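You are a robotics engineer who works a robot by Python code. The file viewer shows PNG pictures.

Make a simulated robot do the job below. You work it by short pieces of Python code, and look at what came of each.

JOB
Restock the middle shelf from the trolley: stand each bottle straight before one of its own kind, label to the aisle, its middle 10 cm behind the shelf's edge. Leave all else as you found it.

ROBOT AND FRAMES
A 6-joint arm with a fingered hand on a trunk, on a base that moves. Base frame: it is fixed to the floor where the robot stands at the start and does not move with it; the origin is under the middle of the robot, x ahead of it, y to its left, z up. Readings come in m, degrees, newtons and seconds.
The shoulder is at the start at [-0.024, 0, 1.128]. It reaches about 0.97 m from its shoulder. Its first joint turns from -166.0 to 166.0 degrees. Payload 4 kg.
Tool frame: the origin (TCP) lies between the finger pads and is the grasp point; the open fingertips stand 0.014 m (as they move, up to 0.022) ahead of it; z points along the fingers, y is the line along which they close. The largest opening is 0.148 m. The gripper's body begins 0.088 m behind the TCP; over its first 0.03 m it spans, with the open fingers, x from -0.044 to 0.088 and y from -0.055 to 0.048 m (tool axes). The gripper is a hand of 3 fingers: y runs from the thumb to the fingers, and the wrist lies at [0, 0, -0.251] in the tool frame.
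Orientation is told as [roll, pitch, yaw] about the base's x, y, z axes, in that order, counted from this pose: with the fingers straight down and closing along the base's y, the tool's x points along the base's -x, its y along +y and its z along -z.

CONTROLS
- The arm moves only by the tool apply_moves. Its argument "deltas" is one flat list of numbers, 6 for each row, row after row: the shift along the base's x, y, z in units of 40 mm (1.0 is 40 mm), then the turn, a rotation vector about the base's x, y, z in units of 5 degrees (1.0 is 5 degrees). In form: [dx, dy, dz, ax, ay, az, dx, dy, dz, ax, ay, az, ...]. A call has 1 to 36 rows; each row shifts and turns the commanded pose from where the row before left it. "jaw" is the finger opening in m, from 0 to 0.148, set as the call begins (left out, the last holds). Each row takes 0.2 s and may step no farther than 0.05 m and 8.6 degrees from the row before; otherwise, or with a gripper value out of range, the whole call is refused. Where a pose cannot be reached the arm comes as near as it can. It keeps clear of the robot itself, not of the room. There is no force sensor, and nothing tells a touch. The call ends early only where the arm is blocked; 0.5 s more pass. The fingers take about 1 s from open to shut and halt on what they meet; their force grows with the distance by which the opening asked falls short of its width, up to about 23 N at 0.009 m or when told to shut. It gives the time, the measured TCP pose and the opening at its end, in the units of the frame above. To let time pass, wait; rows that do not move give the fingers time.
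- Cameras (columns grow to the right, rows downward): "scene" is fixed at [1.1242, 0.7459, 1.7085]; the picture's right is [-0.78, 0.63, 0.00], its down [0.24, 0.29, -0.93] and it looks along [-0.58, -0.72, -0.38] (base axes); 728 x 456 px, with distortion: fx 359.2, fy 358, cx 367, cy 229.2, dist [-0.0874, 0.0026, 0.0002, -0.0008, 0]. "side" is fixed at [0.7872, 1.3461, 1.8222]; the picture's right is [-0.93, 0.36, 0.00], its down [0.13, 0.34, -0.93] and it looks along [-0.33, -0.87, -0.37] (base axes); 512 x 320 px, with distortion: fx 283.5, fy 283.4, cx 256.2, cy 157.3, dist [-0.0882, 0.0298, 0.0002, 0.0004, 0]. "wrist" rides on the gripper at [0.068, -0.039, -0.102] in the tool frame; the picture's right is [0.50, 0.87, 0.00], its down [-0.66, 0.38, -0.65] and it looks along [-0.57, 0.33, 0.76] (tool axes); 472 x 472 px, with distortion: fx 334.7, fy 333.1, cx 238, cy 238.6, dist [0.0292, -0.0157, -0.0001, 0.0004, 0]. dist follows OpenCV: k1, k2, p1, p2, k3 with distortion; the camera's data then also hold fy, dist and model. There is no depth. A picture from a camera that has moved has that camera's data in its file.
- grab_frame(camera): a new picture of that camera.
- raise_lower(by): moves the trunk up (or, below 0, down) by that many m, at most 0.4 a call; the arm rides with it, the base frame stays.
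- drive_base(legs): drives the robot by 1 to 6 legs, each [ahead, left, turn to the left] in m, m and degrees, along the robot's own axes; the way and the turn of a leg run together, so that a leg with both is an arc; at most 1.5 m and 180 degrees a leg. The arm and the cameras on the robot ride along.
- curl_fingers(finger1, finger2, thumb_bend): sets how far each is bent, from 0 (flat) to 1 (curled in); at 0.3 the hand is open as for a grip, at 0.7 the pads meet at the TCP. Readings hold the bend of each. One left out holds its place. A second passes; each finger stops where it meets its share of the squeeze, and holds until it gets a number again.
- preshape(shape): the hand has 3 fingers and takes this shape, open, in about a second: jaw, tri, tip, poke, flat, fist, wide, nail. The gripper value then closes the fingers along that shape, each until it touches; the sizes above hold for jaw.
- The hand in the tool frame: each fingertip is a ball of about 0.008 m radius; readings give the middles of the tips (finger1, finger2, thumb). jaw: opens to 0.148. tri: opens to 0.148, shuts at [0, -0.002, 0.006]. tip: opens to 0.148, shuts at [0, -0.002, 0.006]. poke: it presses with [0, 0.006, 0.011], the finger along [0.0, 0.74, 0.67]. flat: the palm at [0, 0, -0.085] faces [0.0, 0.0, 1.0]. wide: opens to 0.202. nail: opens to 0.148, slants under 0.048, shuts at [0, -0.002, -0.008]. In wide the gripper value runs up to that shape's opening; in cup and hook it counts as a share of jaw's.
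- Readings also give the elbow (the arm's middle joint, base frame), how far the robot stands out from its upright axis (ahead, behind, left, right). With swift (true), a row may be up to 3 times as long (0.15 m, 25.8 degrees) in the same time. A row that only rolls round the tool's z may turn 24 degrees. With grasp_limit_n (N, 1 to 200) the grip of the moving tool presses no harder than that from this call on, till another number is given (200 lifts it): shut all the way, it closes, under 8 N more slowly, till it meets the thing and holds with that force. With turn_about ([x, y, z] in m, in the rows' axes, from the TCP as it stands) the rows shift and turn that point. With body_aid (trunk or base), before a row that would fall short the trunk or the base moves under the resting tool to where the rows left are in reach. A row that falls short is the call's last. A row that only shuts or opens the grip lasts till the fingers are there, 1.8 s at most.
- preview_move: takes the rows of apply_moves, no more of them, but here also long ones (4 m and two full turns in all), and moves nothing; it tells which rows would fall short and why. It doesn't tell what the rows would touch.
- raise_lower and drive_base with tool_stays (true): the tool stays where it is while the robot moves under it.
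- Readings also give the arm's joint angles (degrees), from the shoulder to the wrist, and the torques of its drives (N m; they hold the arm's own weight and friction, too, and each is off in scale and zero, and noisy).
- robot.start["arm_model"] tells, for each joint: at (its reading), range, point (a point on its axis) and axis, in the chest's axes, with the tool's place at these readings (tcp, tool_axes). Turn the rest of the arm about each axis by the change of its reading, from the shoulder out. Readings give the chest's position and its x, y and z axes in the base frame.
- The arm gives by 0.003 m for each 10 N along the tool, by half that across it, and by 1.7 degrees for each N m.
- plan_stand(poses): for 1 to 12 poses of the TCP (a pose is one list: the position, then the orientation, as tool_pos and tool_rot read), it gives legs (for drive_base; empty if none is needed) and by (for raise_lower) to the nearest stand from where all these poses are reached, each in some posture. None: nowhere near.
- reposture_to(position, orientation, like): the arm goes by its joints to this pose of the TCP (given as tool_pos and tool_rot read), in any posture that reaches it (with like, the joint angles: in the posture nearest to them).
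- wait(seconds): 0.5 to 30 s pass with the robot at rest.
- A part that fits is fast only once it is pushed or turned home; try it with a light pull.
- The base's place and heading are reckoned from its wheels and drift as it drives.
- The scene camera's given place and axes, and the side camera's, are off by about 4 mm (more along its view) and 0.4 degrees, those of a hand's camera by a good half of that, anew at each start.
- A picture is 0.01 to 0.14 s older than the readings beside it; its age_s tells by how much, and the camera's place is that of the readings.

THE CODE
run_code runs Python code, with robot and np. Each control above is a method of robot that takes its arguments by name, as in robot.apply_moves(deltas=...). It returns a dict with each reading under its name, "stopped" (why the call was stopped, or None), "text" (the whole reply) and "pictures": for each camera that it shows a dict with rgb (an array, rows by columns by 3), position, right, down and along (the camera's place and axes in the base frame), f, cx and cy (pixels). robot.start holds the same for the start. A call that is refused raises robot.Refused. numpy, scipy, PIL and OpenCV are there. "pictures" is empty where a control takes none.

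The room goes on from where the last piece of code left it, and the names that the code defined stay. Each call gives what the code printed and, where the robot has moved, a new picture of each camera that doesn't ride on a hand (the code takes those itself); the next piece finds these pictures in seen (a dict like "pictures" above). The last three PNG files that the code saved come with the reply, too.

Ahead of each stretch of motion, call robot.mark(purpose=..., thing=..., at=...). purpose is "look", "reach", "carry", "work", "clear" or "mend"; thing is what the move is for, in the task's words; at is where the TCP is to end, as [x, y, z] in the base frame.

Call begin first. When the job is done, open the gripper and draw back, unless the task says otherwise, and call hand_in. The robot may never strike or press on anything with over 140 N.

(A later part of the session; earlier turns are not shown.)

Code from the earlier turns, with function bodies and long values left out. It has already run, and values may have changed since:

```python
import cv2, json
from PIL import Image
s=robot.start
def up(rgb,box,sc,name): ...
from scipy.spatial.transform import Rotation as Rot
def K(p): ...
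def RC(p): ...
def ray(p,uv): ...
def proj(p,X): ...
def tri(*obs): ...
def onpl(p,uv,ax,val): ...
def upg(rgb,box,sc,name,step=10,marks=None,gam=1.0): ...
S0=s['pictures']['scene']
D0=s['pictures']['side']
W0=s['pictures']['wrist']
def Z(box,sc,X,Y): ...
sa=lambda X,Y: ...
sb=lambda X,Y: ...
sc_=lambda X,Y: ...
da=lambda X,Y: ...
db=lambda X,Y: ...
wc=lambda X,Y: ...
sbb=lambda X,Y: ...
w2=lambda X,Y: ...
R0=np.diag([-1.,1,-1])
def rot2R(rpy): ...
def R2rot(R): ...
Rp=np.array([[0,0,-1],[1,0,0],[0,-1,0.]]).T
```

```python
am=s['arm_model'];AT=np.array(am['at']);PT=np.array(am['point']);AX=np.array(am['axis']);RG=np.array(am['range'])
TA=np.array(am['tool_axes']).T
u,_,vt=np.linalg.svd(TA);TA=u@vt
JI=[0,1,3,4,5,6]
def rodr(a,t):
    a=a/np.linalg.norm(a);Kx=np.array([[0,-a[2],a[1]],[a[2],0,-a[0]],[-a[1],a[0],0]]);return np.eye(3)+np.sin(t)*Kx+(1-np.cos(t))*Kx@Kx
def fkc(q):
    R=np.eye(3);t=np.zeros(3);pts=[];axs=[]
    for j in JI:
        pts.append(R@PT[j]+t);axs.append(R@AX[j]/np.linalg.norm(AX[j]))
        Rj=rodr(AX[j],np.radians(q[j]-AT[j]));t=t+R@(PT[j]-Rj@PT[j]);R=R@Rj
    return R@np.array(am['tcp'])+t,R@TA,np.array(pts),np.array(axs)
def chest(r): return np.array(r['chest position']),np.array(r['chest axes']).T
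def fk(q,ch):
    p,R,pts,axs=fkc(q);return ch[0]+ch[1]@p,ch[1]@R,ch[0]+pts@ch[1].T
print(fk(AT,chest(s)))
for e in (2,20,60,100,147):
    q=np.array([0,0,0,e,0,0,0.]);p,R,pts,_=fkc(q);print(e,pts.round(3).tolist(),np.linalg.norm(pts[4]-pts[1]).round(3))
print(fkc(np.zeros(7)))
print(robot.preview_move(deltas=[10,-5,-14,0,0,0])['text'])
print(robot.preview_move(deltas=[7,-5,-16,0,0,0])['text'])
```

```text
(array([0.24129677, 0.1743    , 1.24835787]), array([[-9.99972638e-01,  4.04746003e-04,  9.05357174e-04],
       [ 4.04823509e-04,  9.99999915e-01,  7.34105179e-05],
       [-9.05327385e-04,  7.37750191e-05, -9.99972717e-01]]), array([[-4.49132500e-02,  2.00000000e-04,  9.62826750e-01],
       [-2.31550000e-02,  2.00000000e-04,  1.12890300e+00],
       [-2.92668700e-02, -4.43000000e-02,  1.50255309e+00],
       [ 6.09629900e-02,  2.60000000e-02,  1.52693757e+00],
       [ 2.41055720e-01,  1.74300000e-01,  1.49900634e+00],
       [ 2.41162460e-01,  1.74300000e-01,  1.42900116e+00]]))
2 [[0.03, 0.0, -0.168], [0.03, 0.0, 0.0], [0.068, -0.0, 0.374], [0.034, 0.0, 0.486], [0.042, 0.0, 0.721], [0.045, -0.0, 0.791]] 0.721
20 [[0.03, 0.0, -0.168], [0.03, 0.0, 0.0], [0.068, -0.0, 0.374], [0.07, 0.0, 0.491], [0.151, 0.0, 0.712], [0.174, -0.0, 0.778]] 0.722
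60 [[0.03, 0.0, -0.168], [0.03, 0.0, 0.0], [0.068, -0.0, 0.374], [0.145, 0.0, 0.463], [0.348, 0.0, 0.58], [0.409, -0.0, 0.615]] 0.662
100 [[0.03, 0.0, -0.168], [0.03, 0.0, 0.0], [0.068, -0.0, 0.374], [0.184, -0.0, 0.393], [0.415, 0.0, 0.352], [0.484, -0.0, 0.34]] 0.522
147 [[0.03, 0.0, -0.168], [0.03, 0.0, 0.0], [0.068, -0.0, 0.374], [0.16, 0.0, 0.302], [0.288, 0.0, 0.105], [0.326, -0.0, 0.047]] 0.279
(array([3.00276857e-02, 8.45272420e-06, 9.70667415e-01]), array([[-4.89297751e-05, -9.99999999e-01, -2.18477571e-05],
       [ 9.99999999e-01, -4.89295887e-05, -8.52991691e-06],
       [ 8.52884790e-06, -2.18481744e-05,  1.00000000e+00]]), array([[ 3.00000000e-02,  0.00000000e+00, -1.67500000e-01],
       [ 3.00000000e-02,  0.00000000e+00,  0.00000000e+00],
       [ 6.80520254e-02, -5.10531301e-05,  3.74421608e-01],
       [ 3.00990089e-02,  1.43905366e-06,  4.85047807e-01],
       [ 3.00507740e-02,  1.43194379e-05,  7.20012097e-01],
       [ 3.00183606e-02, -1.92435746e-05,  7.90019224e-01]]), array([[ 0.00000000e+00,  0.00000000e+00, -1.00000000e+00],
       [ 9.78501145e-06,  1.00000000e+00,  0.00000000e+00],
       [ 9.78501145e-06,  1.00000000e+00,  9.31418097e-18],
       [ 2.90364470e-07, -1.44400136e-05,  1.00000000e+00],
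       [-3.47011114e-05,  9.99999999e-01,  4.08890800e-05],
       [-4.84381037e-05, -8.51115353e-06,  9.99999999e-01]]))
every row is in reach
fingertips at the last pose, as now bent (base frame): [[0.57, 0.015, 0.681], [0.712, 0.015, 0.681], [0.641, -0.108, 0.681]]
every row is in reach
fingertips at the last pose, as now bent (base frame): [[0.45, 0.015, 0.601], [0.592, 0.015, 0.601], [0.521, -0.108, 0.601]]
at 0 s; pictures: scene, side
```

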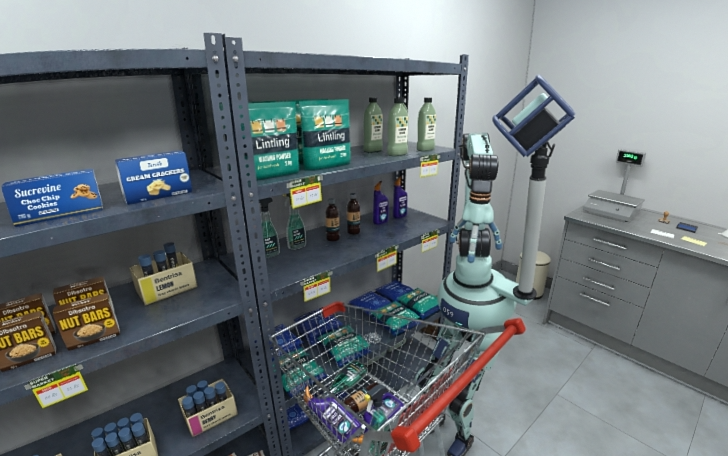

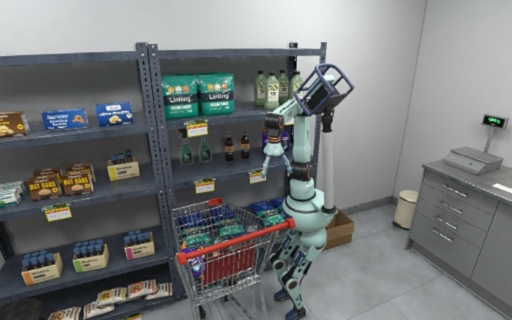

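```python
import warnings;warnings.filterwarnings('ignore')
np.set_printoptions(precision=4,suppress=True,linewidth=160)
st={'r':s}
def cur(): return np.array(st['r']['tool_pos'],float),rot2R(st['r']['tool_rot'])
def rv(R): return Rot.from_matrix(R).as_rotvec()
def Rv(v,deg=False): return Rot.from_rotvec(np.radians(v) if deg else v).as_matrix()
def path(wps,v=0.04,w=7.0,start=None,rnd=0.05,ease=True,vend=None):
    """wps: list of (p,R); returns list of poses, one per row; corners rounded"""
    P=[start or cur()]+[(np.array(p,float),R) for p,R in wps]
    dense=[P[0]]
    for (p0,Ra),(p1,Rb) in zip(P[:-1],P[1:]):
        d=rv(Rb@Ra.T);n=max(1,int(np.ceil(max(np.linalg.norm(p1-p0)/.002,np.degrees(np.linalg.norm(d))/.35))))
        for i in range(1,n+1): dense.append((p0+(p1-p0)*i/n,Rv(d*i/n)@Ra))
    ps=np.array([p for p,_ in dense]);qs=Rot.from_matrix([R for _,R in dense]).as_quat()
    for i in range(1,len(qs)):
        if qs[i]@qs[i-1]<0: qs[i]*=-1
    N=len(ps);h=int(rnd/.002);p2=ps.copy();q2=qs.copy()
    for i in range(N):
        k=min(h,i,N-1-i);p2[i]=ps[i-k:i+k+1].mean(0);q2[i]=qs[i-k:i+k+1].mean(0)
    Rs=Rot.from_quat(q2)
    ds=np.maximum(np.linalg.norm(np.diff(p2,axis=0),axis=1)/v,np.degrees((Rs[1:]*Rs[:-1].inv()).magnitude())/w)
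    S=np.r_[0,np.cumsum(ds)];L=S[-1]
    n=max(1,int(np.ceil(L)))
    while True:
        sp=np.ones(n)
        if ease:
            sp=np.minimum(sp,np.minimum((np.arange(n)+1)/2.2,(n-np.arange(n))/(vend or 2.5)))
        if sp.sum()>=L-1e-9: break
        n+=1
    ss=np.cumsum(sp)/sp.sum()*L;out=[]
    for x in ss:
        i=min(np.searchsorted(S,x,side='right')-1,N-2);f=(x-S[i])/max(S[i+1]-S[i],1e-12)
        out.append((p2[i]*(1-f)+p2[i+1]*f,Rot.from_quat(q2[i]*(1-f)+q2[i+1]*f).as_matrix()))
    return out
def rows(poses,start=None):
    p,R=start or cur();o=[]
    for p1,R1 in poses:
        o+=list((p1-p)/.04)+list(np.degrees(rv(R1@R.T))/5);p,R=p1,R1
    return [float(x) for x in o]
def ik(p,R,q0,ch,it=60):
    q=np.array(q0,float);pc=ch[1].T@(p-ch[0]);Rc=ch[1].T@R
    for _ in range(it):
        pp,RR,pts,axs=fkc(q);e=np.r_[pc-pp,rv(Rc@RR.T)*.3]
        if np.linalg.norm(e)<1e-5:break
        J=np.vstack([np.cross(axs,pp-pts).T,axs.T*.3])
        dq=np.linalg.solve(J.T@J+1e-5*np.eye(6),J.T@e);m=np.abs(dq).max()
        if m>.3:dq*=.3/m
        q[JI]+=np.degrees(dq);q=np.clip(q,RG[:,0],RG[:,1])
    return q,np.linalg.norm(e)
def sim(poses,q0=None,ch=None,every=3,pr=True):
    q=np.array(q0 if q0 is not None else st['r']['joint angles'],float);ch=ch or chest(st['r']);qs=[]
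    for i,(p,R) in enumerate(poses):
        qn,e=ik(p,R,q,ch);dq=np.abs(qn-q).max();q=qn;qs.append(q)
        if pr and (i%every==0 or i==len(poses)-1 or e>1e-3):
            pts=fk(q,ch)[2];print(i,p.round(3),q[JI].round(0),'dq %.0f err %.4f'%(dq,e),'elb',pts[2].round(2),'wr',pts[4].round(2))
    return qs
LOG=[]
def rep(r):
    st['r']=r
    print({k:r[k] for k in('stopped','clock','tool_pos','tool_rot','finger_gap','bend','joint angles') if k in r})
    if r.get('stopped') or 'short' in r['text']: print(r['text'])
    LOG.append(r);return r
def go(poses,**kw):
    d=rows(poses)
    for i in range(0,len(d),216):
        r=robot.apply_moves(deltas=d[i:i+216],**kw);rep(r)
        if r['stopped']:break
    p,R=cur();print('err',(p-poses[-1][0]).round(4),np.degrees(rv(R@poses[-1][1].T)).round(2));return r
def wrist():
    return robot.grab_frame(camera='wrist')['pictures']['wrist']
def yaw(a): return Rv([0,0,a],True)@R0
ps=path([([.36,.15,1.22],yaw(-65))]);sim(ps)
robot.mark(purpose='reach',thing='purple toilet cleaner bottle lying on top in the trolley',at=[.36,.15,1.22])
r=go(ps);W1=wrist();upg(W1['rgb'],(0,0,472,472),2.5,'a.png',step=20,gam=.8);print(r['pictures'].keys(),r['text'])
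```

```text
0 [0.246 0.174 1.246] [-39. -16. 108.  -5.  83. -48.] dq 2 err 0.0000 elb [-0.03 -0.04  1.5 ] wr [0.25 0.17 1.5 ]
3 [0.282 0.167 1.238] [-33. -12. 105.  -4.  81. -34.] dq 5 err 0.0000 elb [-0.01 -0.02  1.5 ] wr [0.28 0.17 1.49]
6 [0.32  0.159 1.229] [-28.  -8. 101.  -4.  80. -18.] dq 5 err 0.0000 elb [ 0.01 -0.01  1.5 ] wr [0.32 0.16 1.48]
9 [0.355 0.151 1.221] [-25.  -3.  98.  -3.  79.  -3.] dq 4 err 0.0000 elb [0.04 0.01 1.5 ] wr [0.35 0.15 1.47]
10 [0.36 0.15 1.22] [-24.  -3.  97.  -3.  79.  -1.] dq 2 err 0.0000 elb [0.04 0.01 1.5 ] wr [0.36 0.15 1.47]
{'stopped': None, 'clock': 2.7, 'tool_pos': [0.3597, 0.1499, 1.2197], 'tool_rot': [0.1, 0.2, -64.9], 'finger_gap': 0.1479, 'bend': [0.3, 0.3, 0.3], 'joint angles': [-23.7, -2.8, 0.0, 96.7, -2.8, 79.2, -1.0]}
err [-0.0003 -0.0001 -0.0003] [ 0.22 -0.01  0.1 ]
dict_keys([]) clock: 2.7
tool_pos: [0.3597, 0.1499, 1.2197]
tool_rot: [0.1, 0.2, -64.9]
finger_gap: 0.1479
shape: jaw
bend: [0.3, 0.3, 0.3]
fingertips: [[0.0716, 0.0405, 0.0064], [-0.0716, 0.0407, 0.0058], [0.0003, -0.0818, 0.0067]]
joint angles: [-23.7, -2.8, 0.0, 96.7, -2.8, 79.2, -1.0]
joint torques: [-0.75, -10.14, -0.26, -7.25, -0.04, 0.04, 0.09]
elbow: [0.0466, 0.0089, 1.5005]
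joints allow a turn about the tool's z of: [170.0, -170.0]
trunk travel left (down, up): [-0.277, 0.04]
robot x, y, heading: [-0.0008, -0.0033, 0.0]
stands out: [0.439, 0.276, 0.335, 0.26]
chest position: [-0.053, 0.0, 1.1328]
chest axes: [[0.9915, 0.0, -0.1297], [0.0, 1.0, 0.0002], [0.1297, -0.0002, 0.9915]]
at 3 s; pictures: scene, side, a.png
```

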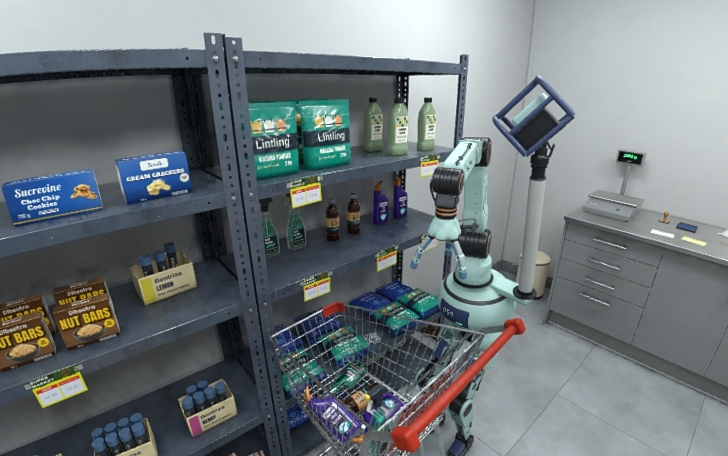

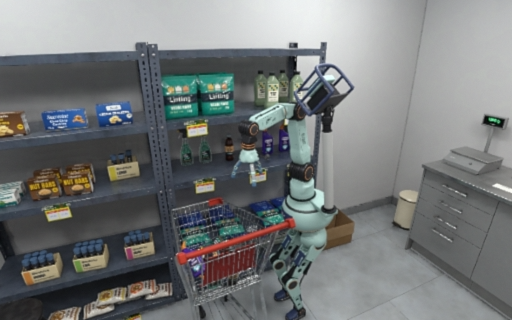

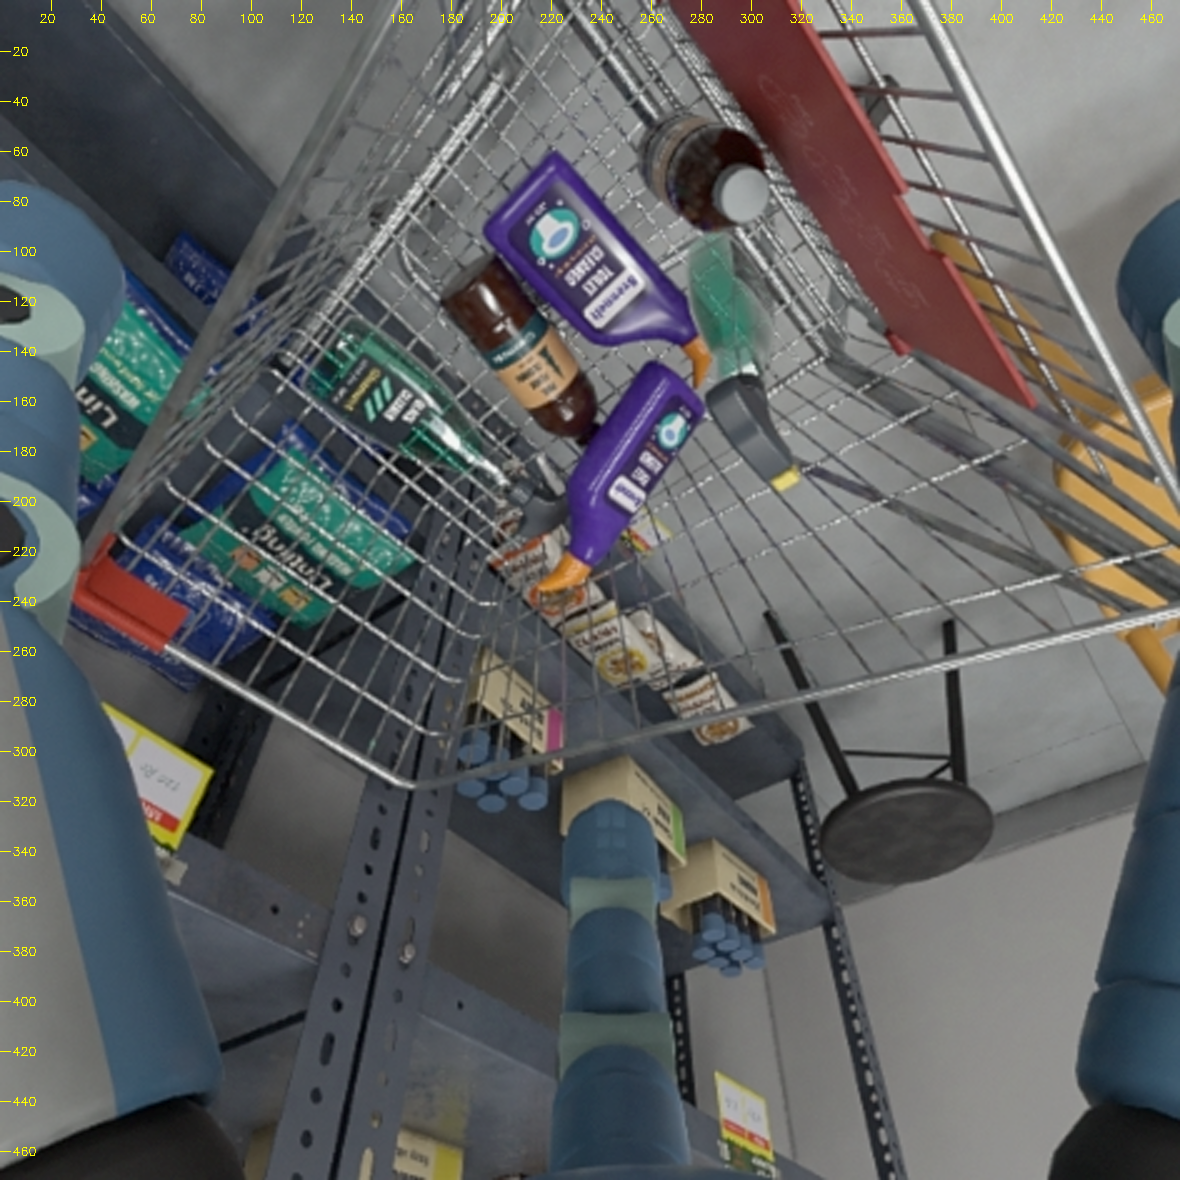

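```python
S1=seen['scene'];D1=seen['side']
upg(W1['rgb'],(170,30,330,250),6,'a.png',gam=.75)
upg(W1['rgb'],(100,110,260,250),8,'b.png',gam=.7)
upg(W1['rgb'],(20,270,200,450),6,'c.png',gam=.7)
```

```text
at 3 s; pictures: a.png, b.png, c.png
```

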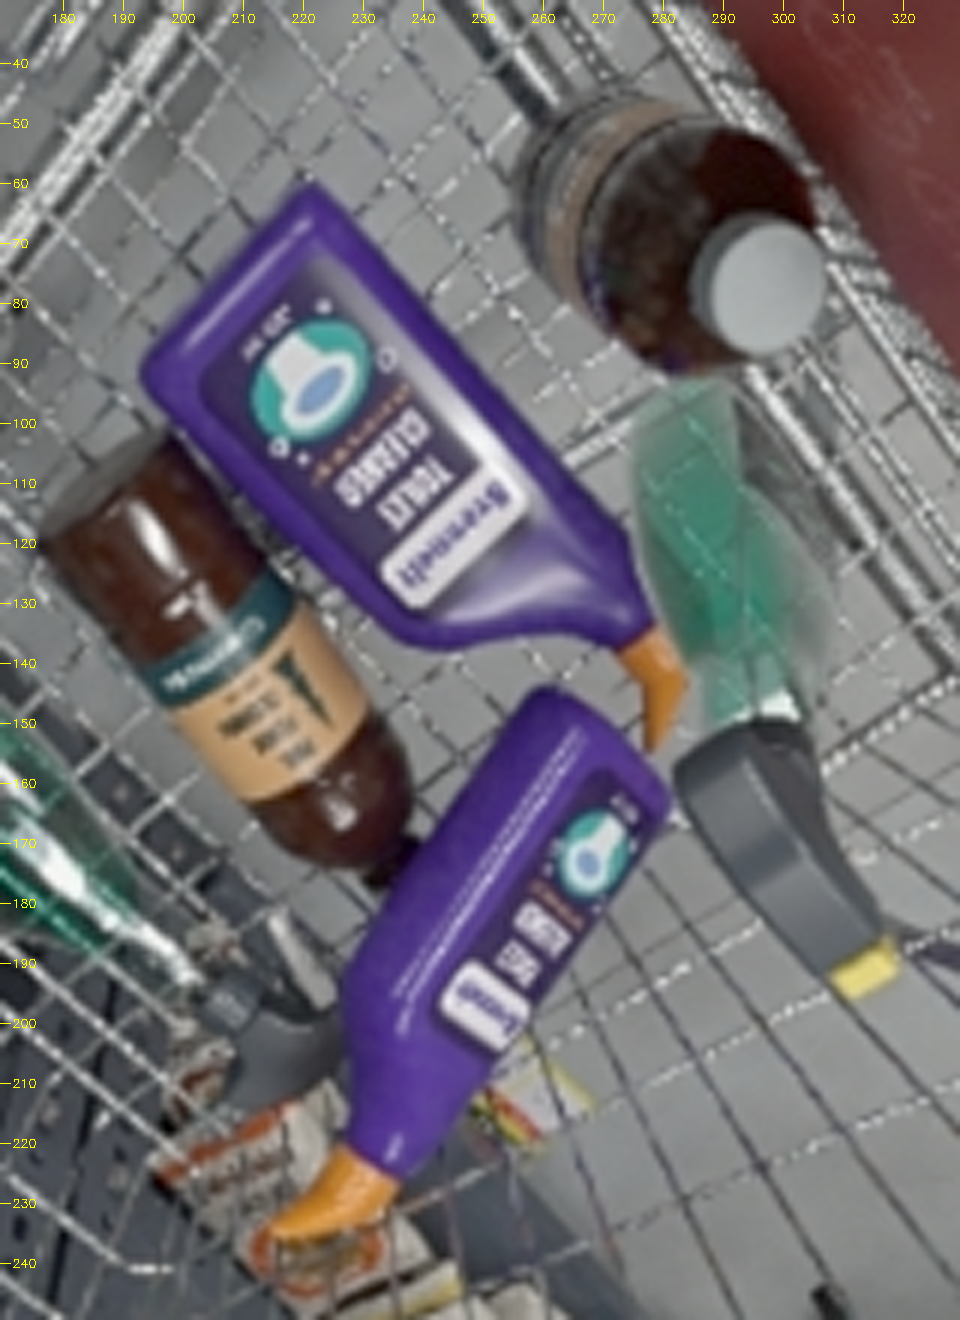

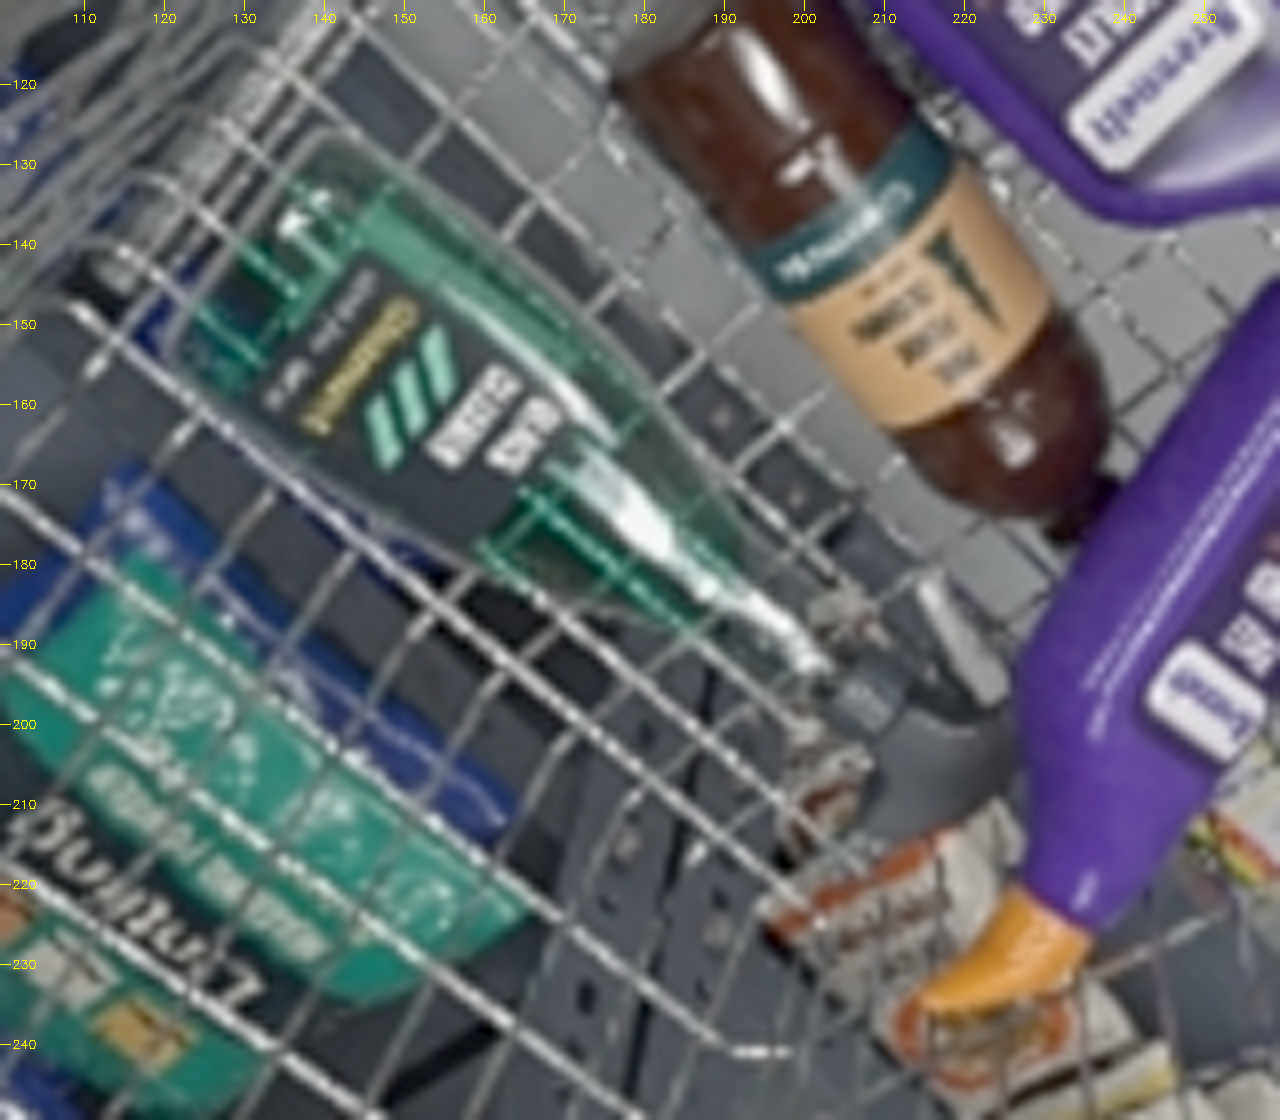

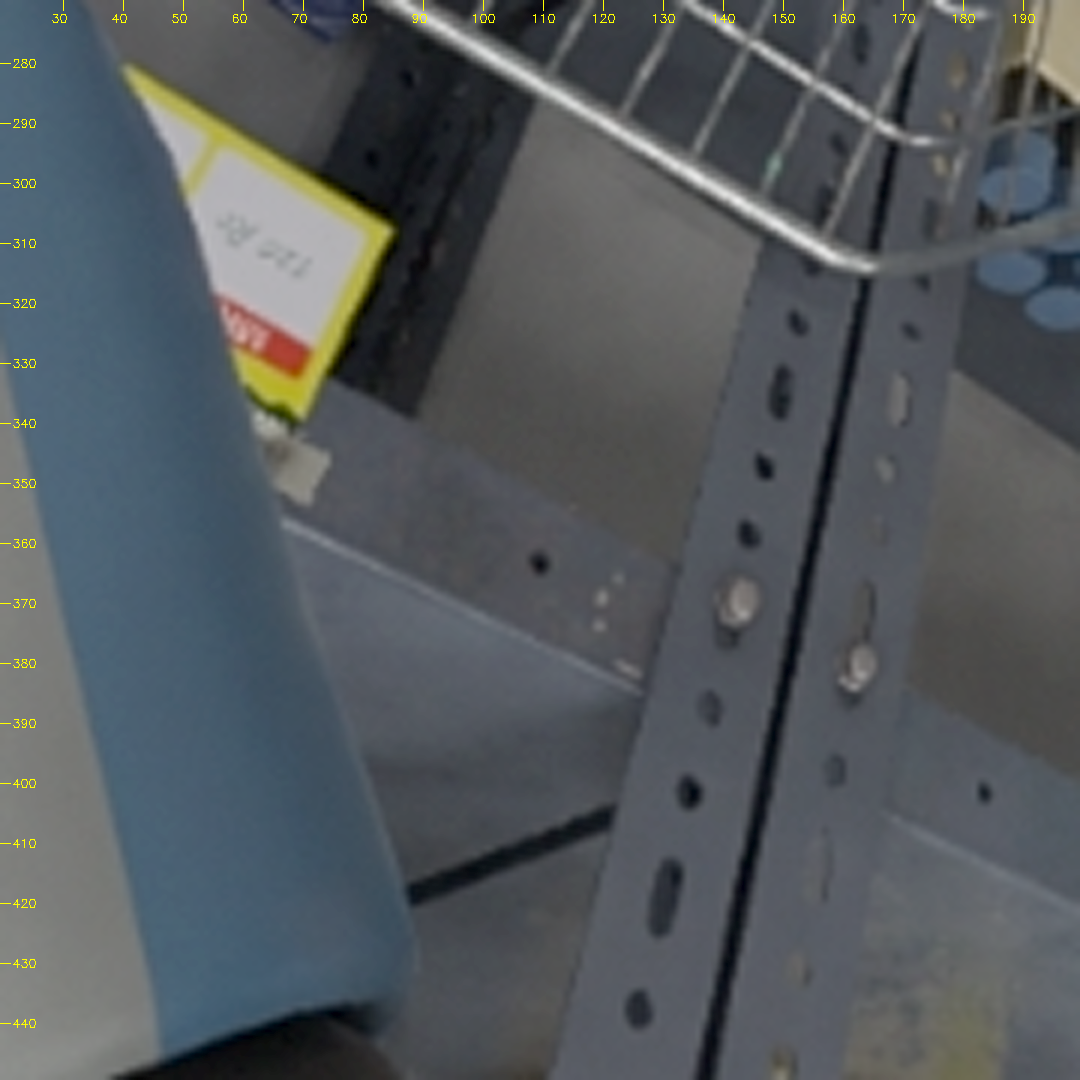

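```python
xa=lambda X,Y:Z((170,30),6,X,Y); xb=lambda X,Y:Z((100,110),8,X,Y); xc=lambda X,Y:Z((20,270),6,X,Y); xw=lambda X,Y:Z((0,0),2.5,X,Y)
print('tag1 BL',tri((S0,sa(488,1190)),(D0,da(286,671)),(W1,xc(397,229))))
print('bolt',tri((S0,sa(137,1205)),(D0,da(82,640)),(W1,xc(741,602))))
print('hole',tri((S0,sa(297,1105)),(W1,xc(539,563))))
print('rim front far',tri((S0,sbb(58,238)),(D0,db(97,160)),(W1,xc(860,266))))
print('P1 logo',tri((S0,sc_(993,583)),(W0,wc(655,385)),(W1,xa(310,381))))
print('P1 name',tri((W0,wc(627,548)),(W1,xa(455,533))))
print('P1 tip',tri((S0,sc_(622,950)),(W0,wc(583,763)),(W1,xa(650,750))))
print('P1 neck',tri((W0,wc(655,715)),(W1,xa(637,638))))
print('P2 logo',tri((S0,sc_(545,818)),(W0,wc(483,778)),(W1,xa(593,853))))
print('P2 name',tri((S0,sc_(380,678)),(W0,wc(311,776)),(W1,xa(485,1008))))
print('P2 tip',tri((S0,sc_(178,408)),(D0,db(190,410)),(W1,xa(268,1230))))
print('P2 neck',tri((S0,sc_(200,545)),(W1,xa(370,1165))))
print('P2 basecorner far',tri((S0,sc_(530,975)),(W0,wc(575,800)),(W1,xa(668,805))))
print('P2 basecorner near',tri((S0,sc_(705,800)),(W0,wc(570,705)),(W1,xa(590,712))))
print('B2 cap',tri((W0,wc(914,742)),(W1,xa(767,288))))
print('G2 nozzle',tri((S0,sc_(772,522)),(W0,wc(578,1078)),(W1,xa(866,970))))
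print('G2 head back',tri((S0,sc_(925,405)),(W0,wc(630,882)),(W1,xa(712,750))))
print('B1 tree tip',tri((W0,wc(427,532)),(W1,xa(331,733))))
print('B1 tree base',tri((W0,wc(445,467)),(W1,xa(284,657))))
print('B1 text',tri((W0,wc(385,487)),(W1,xa(268,735)),(S0,sc_(690,520))))
print('B1 base',tri((W0,wc(457,230)),(W1,xa(110,480))))
print('B1 neck',tri((W0,wc(352,632)),(W1,xa(395,860))))
print('G1 glass G',tri((W0,wc(130,245)),(W1,xb(545,405))))
print('G1 Gleam G',tri((W0,wc(113,108)),(W1,xb(402,312))))
print('G1 stripe',tri((W0,wc(82,165)),(W1,xb(452,392))))
print('rim rear far',tri((W0,w2(346,668)),(S0,sbb(590,705))))
```

```text
tag1 BL (array([ 0.5637, -0.3524,  0.907 ]), [0.0081, 0.0078, 0.0055])
bolt (array([ 0.7257, -0.343 ,  0.9701]), [0.0064, 0.0065, 0.0035])
hole (array([ 0.6455, -0.3473,  0.9862]), [0.0051, 0.0051])
rim front far (array([ 0.7297, -0.3204,  0.8348]), [0.0091, 0.0081, 0.0052])
P1 logo (array([0.4529, 0.0446, 0.6123]), [0.0036, 0.0003, 0.0035])
P1 name (array([0.5271, 0.0526, 0.6052]), [0.0014, 0.0014])
P1 tip (array([0.6447, 0.0668, 0.5917]), [0.0053, 0.0013, 0.0041])
P1 neck (array([0.599 , 0.0864, 0.602 ]), [0.0025, 0.0025])
P2 logo (array([0.6508, 0.0331, 0.6308]), [0.0049, 0.0017, 0.0034])
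P2 name (array([ 0.6724, -0.0314,  0.6558]), [0.0035, 0.0004, 0.0037])
P2 tip (array([ 0.6894, -0.145 ,  0.7033]), [0.0094, 0.0101, 0.005])
P2 neck (array([ 0.6986, -0.1055,  0.6752]), [0.0037, 0.0037])
P2 basecorner far (array([0.6716, 0.0613, 0.5895]), [0.0022, 0.0069, 0.0048])
P2 basecorner near (array([0.6012, 0.0588, 0.6244]), [0.0043, 0.0041, 0.0042])
B2 cap (array([0.4721, 0.1852, 0.7551]), [0.0012, 0.0012])
G2 nozzle (array([0.6239, 0.1247, 0.8326]), [0.0037, 0.0007, 0.0031])
G2 head back (array([0.5461, 0.1146, 0.8163]), [0.0027, 0.0035, 0.0036])
B1 tree tip (array([ 0.5544, -0.0215,  0.6263]), [0.0033, 0.0033])
B1 tree base (array([ 0.522 , -0.0194,  0.6269]), [0.0012, 0.0012])
B1 text (array([ 0.5361, -0.0346,  0.6385]), [0.0006, 0.0057, 0.006])
B1 base (array([ 0.4478, -0.0456,  0.5819]), [0.0004, 0.0004])
B1 neck (array([ 0.6186, -0.039 ,  0.6165]), [0.0001, 0.0001])
G1 glass G (array([ 0.4965, -0.1389,  0.6339]), [0.0006, 0.0006])
G1 Gleam G (array([ 0.4528, -0.1506,  0.6347]), [0.0013, 0.0013])
G1 stripe (array([ 0.4802, -0.1605,  0.6275]), [0.0008, 0.0008])
rim rear far (array([0.7433, 0.3147, 0.9647]), [0.0014, 0.0014])
at 3 s; pictures: none, as the robot has not moved
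```

```python
def match(A,B,sa_=3,sb_=3,gate=0.012,ratio=.8):
    sf=cv2.SIFT_create(contrastThreshold=.02)
    def f(P,sc):
        g=cv2.resize(cv2.cvtColor(P['rgb'],cv2.COLOR_RGB2GRAY),None,fx=sc,fy=sc,interpolation=cv2.INTER_CUBIC)
        k,d=sf.detectAndCompute(g,None);return np.array([((x.pt[0]-.25+.5)/sc-.5,(x.pt[1]-.25+.5)/sc-.5) for x in k]),d
    ka,da_=f(A,sa_);kb,db_=f(B,sb_);out=[];used=set()
    for m,n in cv2.BFMatcher().knnMatch(da_,db_,k=2):
        if m.distance<ratio*n.distance:
            a,b=ka[m.queryIdx],kb[m.trainIdx];X,res=tri((A,a),(B,b))
            da1=(X-A['position'])@A['along'];db1=(X-B['position'])@B['along']
            key=tuple(a.round(0))
            if da1>.15 and db1>.15 and res[0]/da1<gate and -.1<X[2]<2.2 and key not in used: out.append((a,b,X));used.add(key)
    return out
M_sd=match(S0,D0,3,4);M_w=match(W0,W1,2,2);M_sw=match(S0,W1,3,2);print(len(M_sd),len(M_w),len(M_sw))
def tips(r):
    R=rot2R(r['tool_rot']);return np.array(r['tool_pos'])+np.array(r['fingertips'])@R.T
def pair(items,name):
    ims=[]
    for P,pts,c,h,sc in items:
        x0,y0=int(c[0]-h),int(c[1]-h);upg(P['rgb'],(x0,y0,x0+2*h,y0+2*h),sc,'/tmp/t.png',marks=pts,gam=.8);ims.append(np.array(Image.open('/tmp/t.png')));print(x0,y0,sc,np.round(pts,1).tolist())
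    Image.fromarray(np.hstack(ims)).save(name)
it=lambda P,r,h,sc:(P,proj(P,tips(r)),proj(P,tips(r)).mean(0),h,sc)
pair([it(S0,s,36,10),it(S1,r,36,10)],'a.png');pair([it(D0,s,24,15),it(D1,r,24,15)],'b.png')
upg(W1['rgb'],(0,0,472,472),2,'c.png',marks=proj(W1,tips(r)),step=20);print(proj(W1,tips(r)))
```

```text
140 83 25
436 210 10 [[496.4, 244.6], [469.2, 257.5], [451.4, 238.4]]
404 227 10 [[461.1, 273.8], [412.7, 263.6], [447.0, 252.1]]
250 147 15 [[291.1, 172.3], [264.4, 176.6], [268.1, 165.3]]
226 154 15 [[255.0, 185.1], [234.5, 176.1], [261.6, 173.0]]
[[467.1414 102.3952]
 [239.9764 329.5002]
 [ 21.447  104.3556]]
at 3 s; pictures: t.png, b.png, c.png
```

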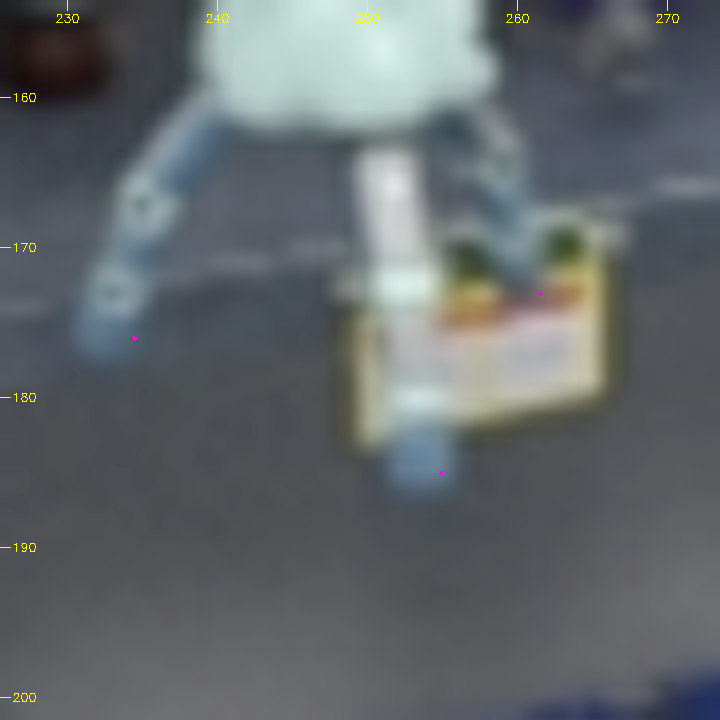

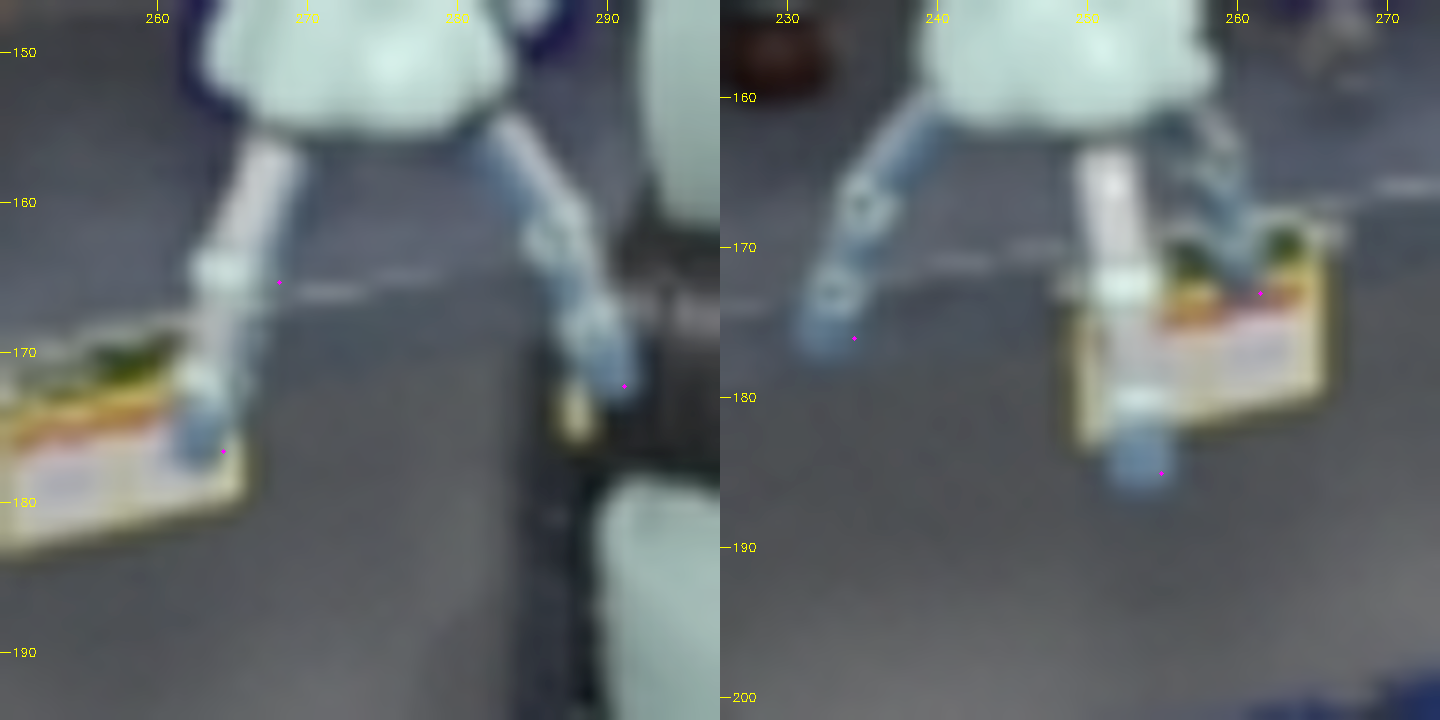

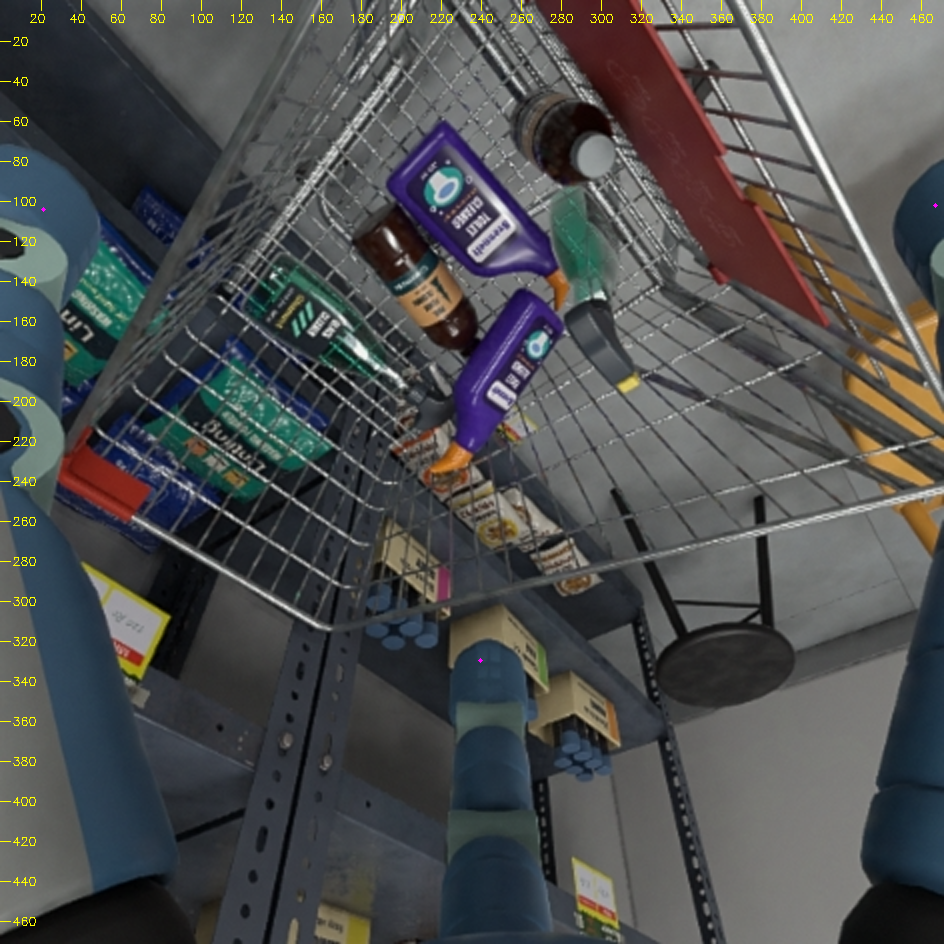

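View /workdir/runs/start0/a.png

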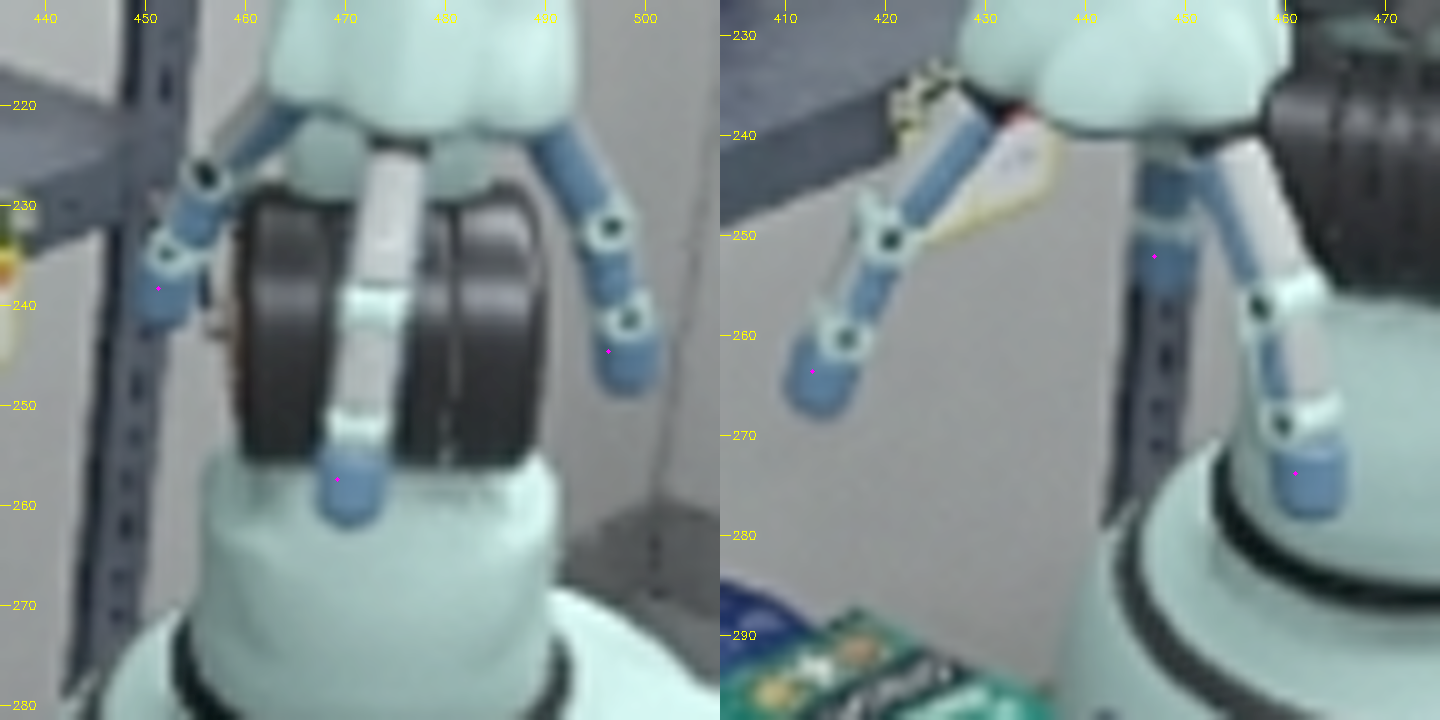

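```python
from scipy.optimize import least_squares
from scipy.sparse import lil_matrix
def cid(P): return {728:0,512:1,472:2}[P['rgb'].shape[1]]
CAL=np.zeros((3,6))
def cor(P,cal=None):
    c=(CAL if cal is None else cal)[cid(P)];R=RC(P);R2=R@Rv(c[3:])
    Q=dict(P);Q['position']=np.array(P['position'])+R@c[:3];Q['right'],Q['down'],Q['along']=R2.T;return Q
TR=[] # tracks: (list of (P,uv), sigma)
KN=[] # known: (P,uv,X,sigma)
def addt(*obs,sg=.6): TR.append((list(obs),sg))
for a,b,X in M_sd: addt((S0,a),(D0,b),sg=.4)
for a,b,X in M_w:
    if X[2]<1.1: addt((W0,a),(W1,b),sg=.6)
for a,b,X in M_sw: addt((S0,a),(W1,b),sg=.8)
addt((S0,sa(488,1190)),(D0,da(286,671)),(W1,xc(397,229)),sg=.4)
addt((S0,sa(137,1205)),(D0,da(82,640)),(W1,xc(741,602)),sg=.4)
addt((S0,sa(297,1105)),(W1,xc(539,563)),sg=.4)
addt((S0,sbb(58,238)),(D0,db(97,160)),(W1,xc(860,266)),sg=1)
addt((S0,sc_(993,583)),(W0,wc(655,385)),(W1,xa(310,381)),sg=.4)
addt((S0,sc_(622,950)),(W0,wc(583,763)),(W1,xa(650,750)),sg=.6)
addt((S0,sc_(545,818)),(W0,wc(483,778)),(W1,xa(593,853)),(D0,db(292,625)),sg=.5)
addt((S0,sc_(380,678)),(W0,wc(311,776)),(W1,xa(485,1008)),sg=.5)
addt((S0,sc_(178,408)),(D0,db(190,410)),(W1,xa(268,1230)),sg=.6)
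addt((S0,sc_(772,522)),(W0,wc(578,1078)),(W1,xa(866,970)),sg=.5)
addt((W0,wc(914,742)),(W1,xa(767,288)),sg=.4)
addt((S0,sbb(1277,180)),(D0,db(1045,262)),(W0,w2(795,297)),sg=1.2)
addt((S0,sbb(730,745)),(D0,db(180,548)),(W0,w2(422,762)),sg=1.2)
t0=tips(s);t1=tips(r);r1=r
for P,T,uvs in ((S0,t0,[Z((436,210),10,*p) for p in((626,366),(349,494),(164,302))]),(S1,t1,[Z((404,227),10,*p) for p in((590,486),(101,386),(441,266))])):
    for X,uv in zip(T,uvs): KN.append((P,uv,X,.5))
for P,T,uvs in ((D0,t0,[Z((250,147),15,*p) for p in((608,370),(198,440))]),(D1,t1,[Z((226,154),15,*p) for p in((421,463),(104,328),(518,268))])):
    for X,uv in zip(T,uvs): KN.append((P,uv,X,.5))
def projf(P,X):
    c=(X-P['position'])@np.array([P['right'],P['down'],P['along']]).T;x=c[...,0]/c[...,2];y=c[...,1]/c[...,2];r2=x*x+y*y;k1,k2,p1,p2,k3=P['dist']
    f=1+k1*r2+k2*r2*r2
    return np.stack([P['f']*(x*f+2*p1*x*y+p2*(r2+2*x*x))+P['cx'],P['fy']*(y*f+p1*(r2+2*y*y)+2*p2*x*y)+P['cy']],-1)
PRI=np.array([[.004,.004,.007,.007,.007,.007]]*2+[[.0025,.0025,.004,.004,.004,.004]])
def BA():
    global CAL
    pics={};rowsP={}
    n=0
    for i,(obs,sg) in enumerate(TR):
        for P,uv in obs: pics[id(P)]=P;rowsP.setdefault(id(P),[]).append((n,i,uv[0],uv[1],sg));n+=1
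    rowsP={k:np.array(v) for k,v in rowsP.items()}
    X0=np.array([tri(*[(cor(P),uv) for P,uv in obs])[0] for obs,_ in TR])
    def f(x):
        cal=x[:18].reshape(3,6)*PRI;X=X0+x[18:].reshape(-1,3)*.01;o=np.zeros((n,2))
        for k,v in rowsP.items():
            o[v[:,0].astype(int)]=(projf(cor(pics[k],cal),X[v[:,1].astype(int)])-v[:,2:4])/v[:,4:5]
        kn=np.array([(projf(cor(P,cal),Xk)-uv)/sg for P,uv,Xk,sg in KN]).ravel()
        o=o.ravel();o=np.sign(o)*np.sqrt(4*np.log1p(o*o/4))
        return np.r_[o,kn,x[:18]]
    m=2*n+2*len(KN)+18;Sp=lil_matrix((m,18+3*len(TR)));Sp[:,:18]=1
    for v in rowsP.values():
        for a in v: Sp[int(2*a[0]):int(2*a[0]+2),int(18+3*a[1]):int(21+3*a[1])]=1
    x=np.r_[(CAL/PRI).ravel(),np.zeros(3*len(TR))]
    from scipy.optimize._numdiff import approx_derivative,group_columns
    g=group_columns(Sp)
    for i in range(25):
        e=f(x);J=approx_derivative(f,x,sparsity=(Sp,g),method='2-point',abs_step=1e-5).toarray()
        H=J.T@J+1e-4*np.eye(len(x));dx=-np.linalg.solve(H,J.T@e);a=1
        while (f(x+a*dx)**2).sum()>(e**2).sum() and a>.01:a/=2
        x=x+a*dx
        if np.abs(dx[:18]).max()<.005:break
    CAL=x[:18].reshape(3,6)*PRI;e=f(x);sd=np.sqrt(np.diag(np.linalg.inv(H))[:18]).reshape(3,6)
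    print('it',i,'rms',np.sqrt((e[:2*n]**2).mean()),'known',e[2*n:-18].round(1));print(x[:18].reshape(3,6).round(2));print(sd.round(2))
BA()
def T(*obs): return tri(*[(cor(P),uv) for P,uv in obs])
for obs,sg in TR[-13:]: print(T(*obs))
```

```text
it 9 rms 0.7542221420274446 known [-0.9 -0.6 -0.1 -0.3  1.2 -0.3 -0.6  0.2  0.1 -0.3  0.9  0.6 -1.2  0.3  0.1 -0.  -0.3 -0.   0.8  0.2 -0.3  1.8]
[[ 0.53  0.12  0.43  0.56 -0.58  0.1 ]
 [-0.52  0.36  0.09 -0.23  1.1   0.93]
 [-0.57 -0.93  0.59  0.54 -0.12 -0.42]]
[[0.62 0.58 0.51 0.28 0.3  0.28]
 [0.74 0.7  0.66 0.27 0.29 0.29]
 [0.48 0.52 0.36 0.36 0.57 0.59]]
(array([ 0.559 , -0.3557,  0.905 ]), [0.0008, 0.0011, 0.0012])
(array([ 0.7209, -0.3453,  0.9689]), [0.0008, 0.0008, 0.0012])
(array([ 0.6449, -0.352 ,  0.9849]), [0.0006, 0.0006])
(array([ 0.7251, -0.3231,  0.8334]), [0.002, 0.0019, 0.001])
(array([0.4506, 0.0419, 0.6152]), [0.0007, 0.0006, 0.0002])
(array([0.6415, 0.0639, 0.593 ]), [0.0009, 0.0006, 0.0006])
(array([0.6492, 0.0301, 0.6295]), [0.0024, 0.001, 0.0003, 0.0026])
(array([ 0.6696, -0.034 ,  0.6565]), [0.0012, 0.0012, 0.0001])
(array([ 0.685 , -0.148 ,  0.7016]), [0.0041, 0.0057, 0.0021])
(array([0.6207, 0.122 , 0.8329]), [0.0002, 0.0002, 0.0001])
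(array([0.4687, 0.1833, 0.7563]), [0.0001, 0.0001])
(array([0.2224, 0.3438, 1.0355]), [0.0005, 0.0006, 0.0004])
(array([0.7426, 0.4029, 1.034 ]), [0.0009, 0.0019, 0.0015])
at 3 s; pictures: none, as the robot has not moved
```

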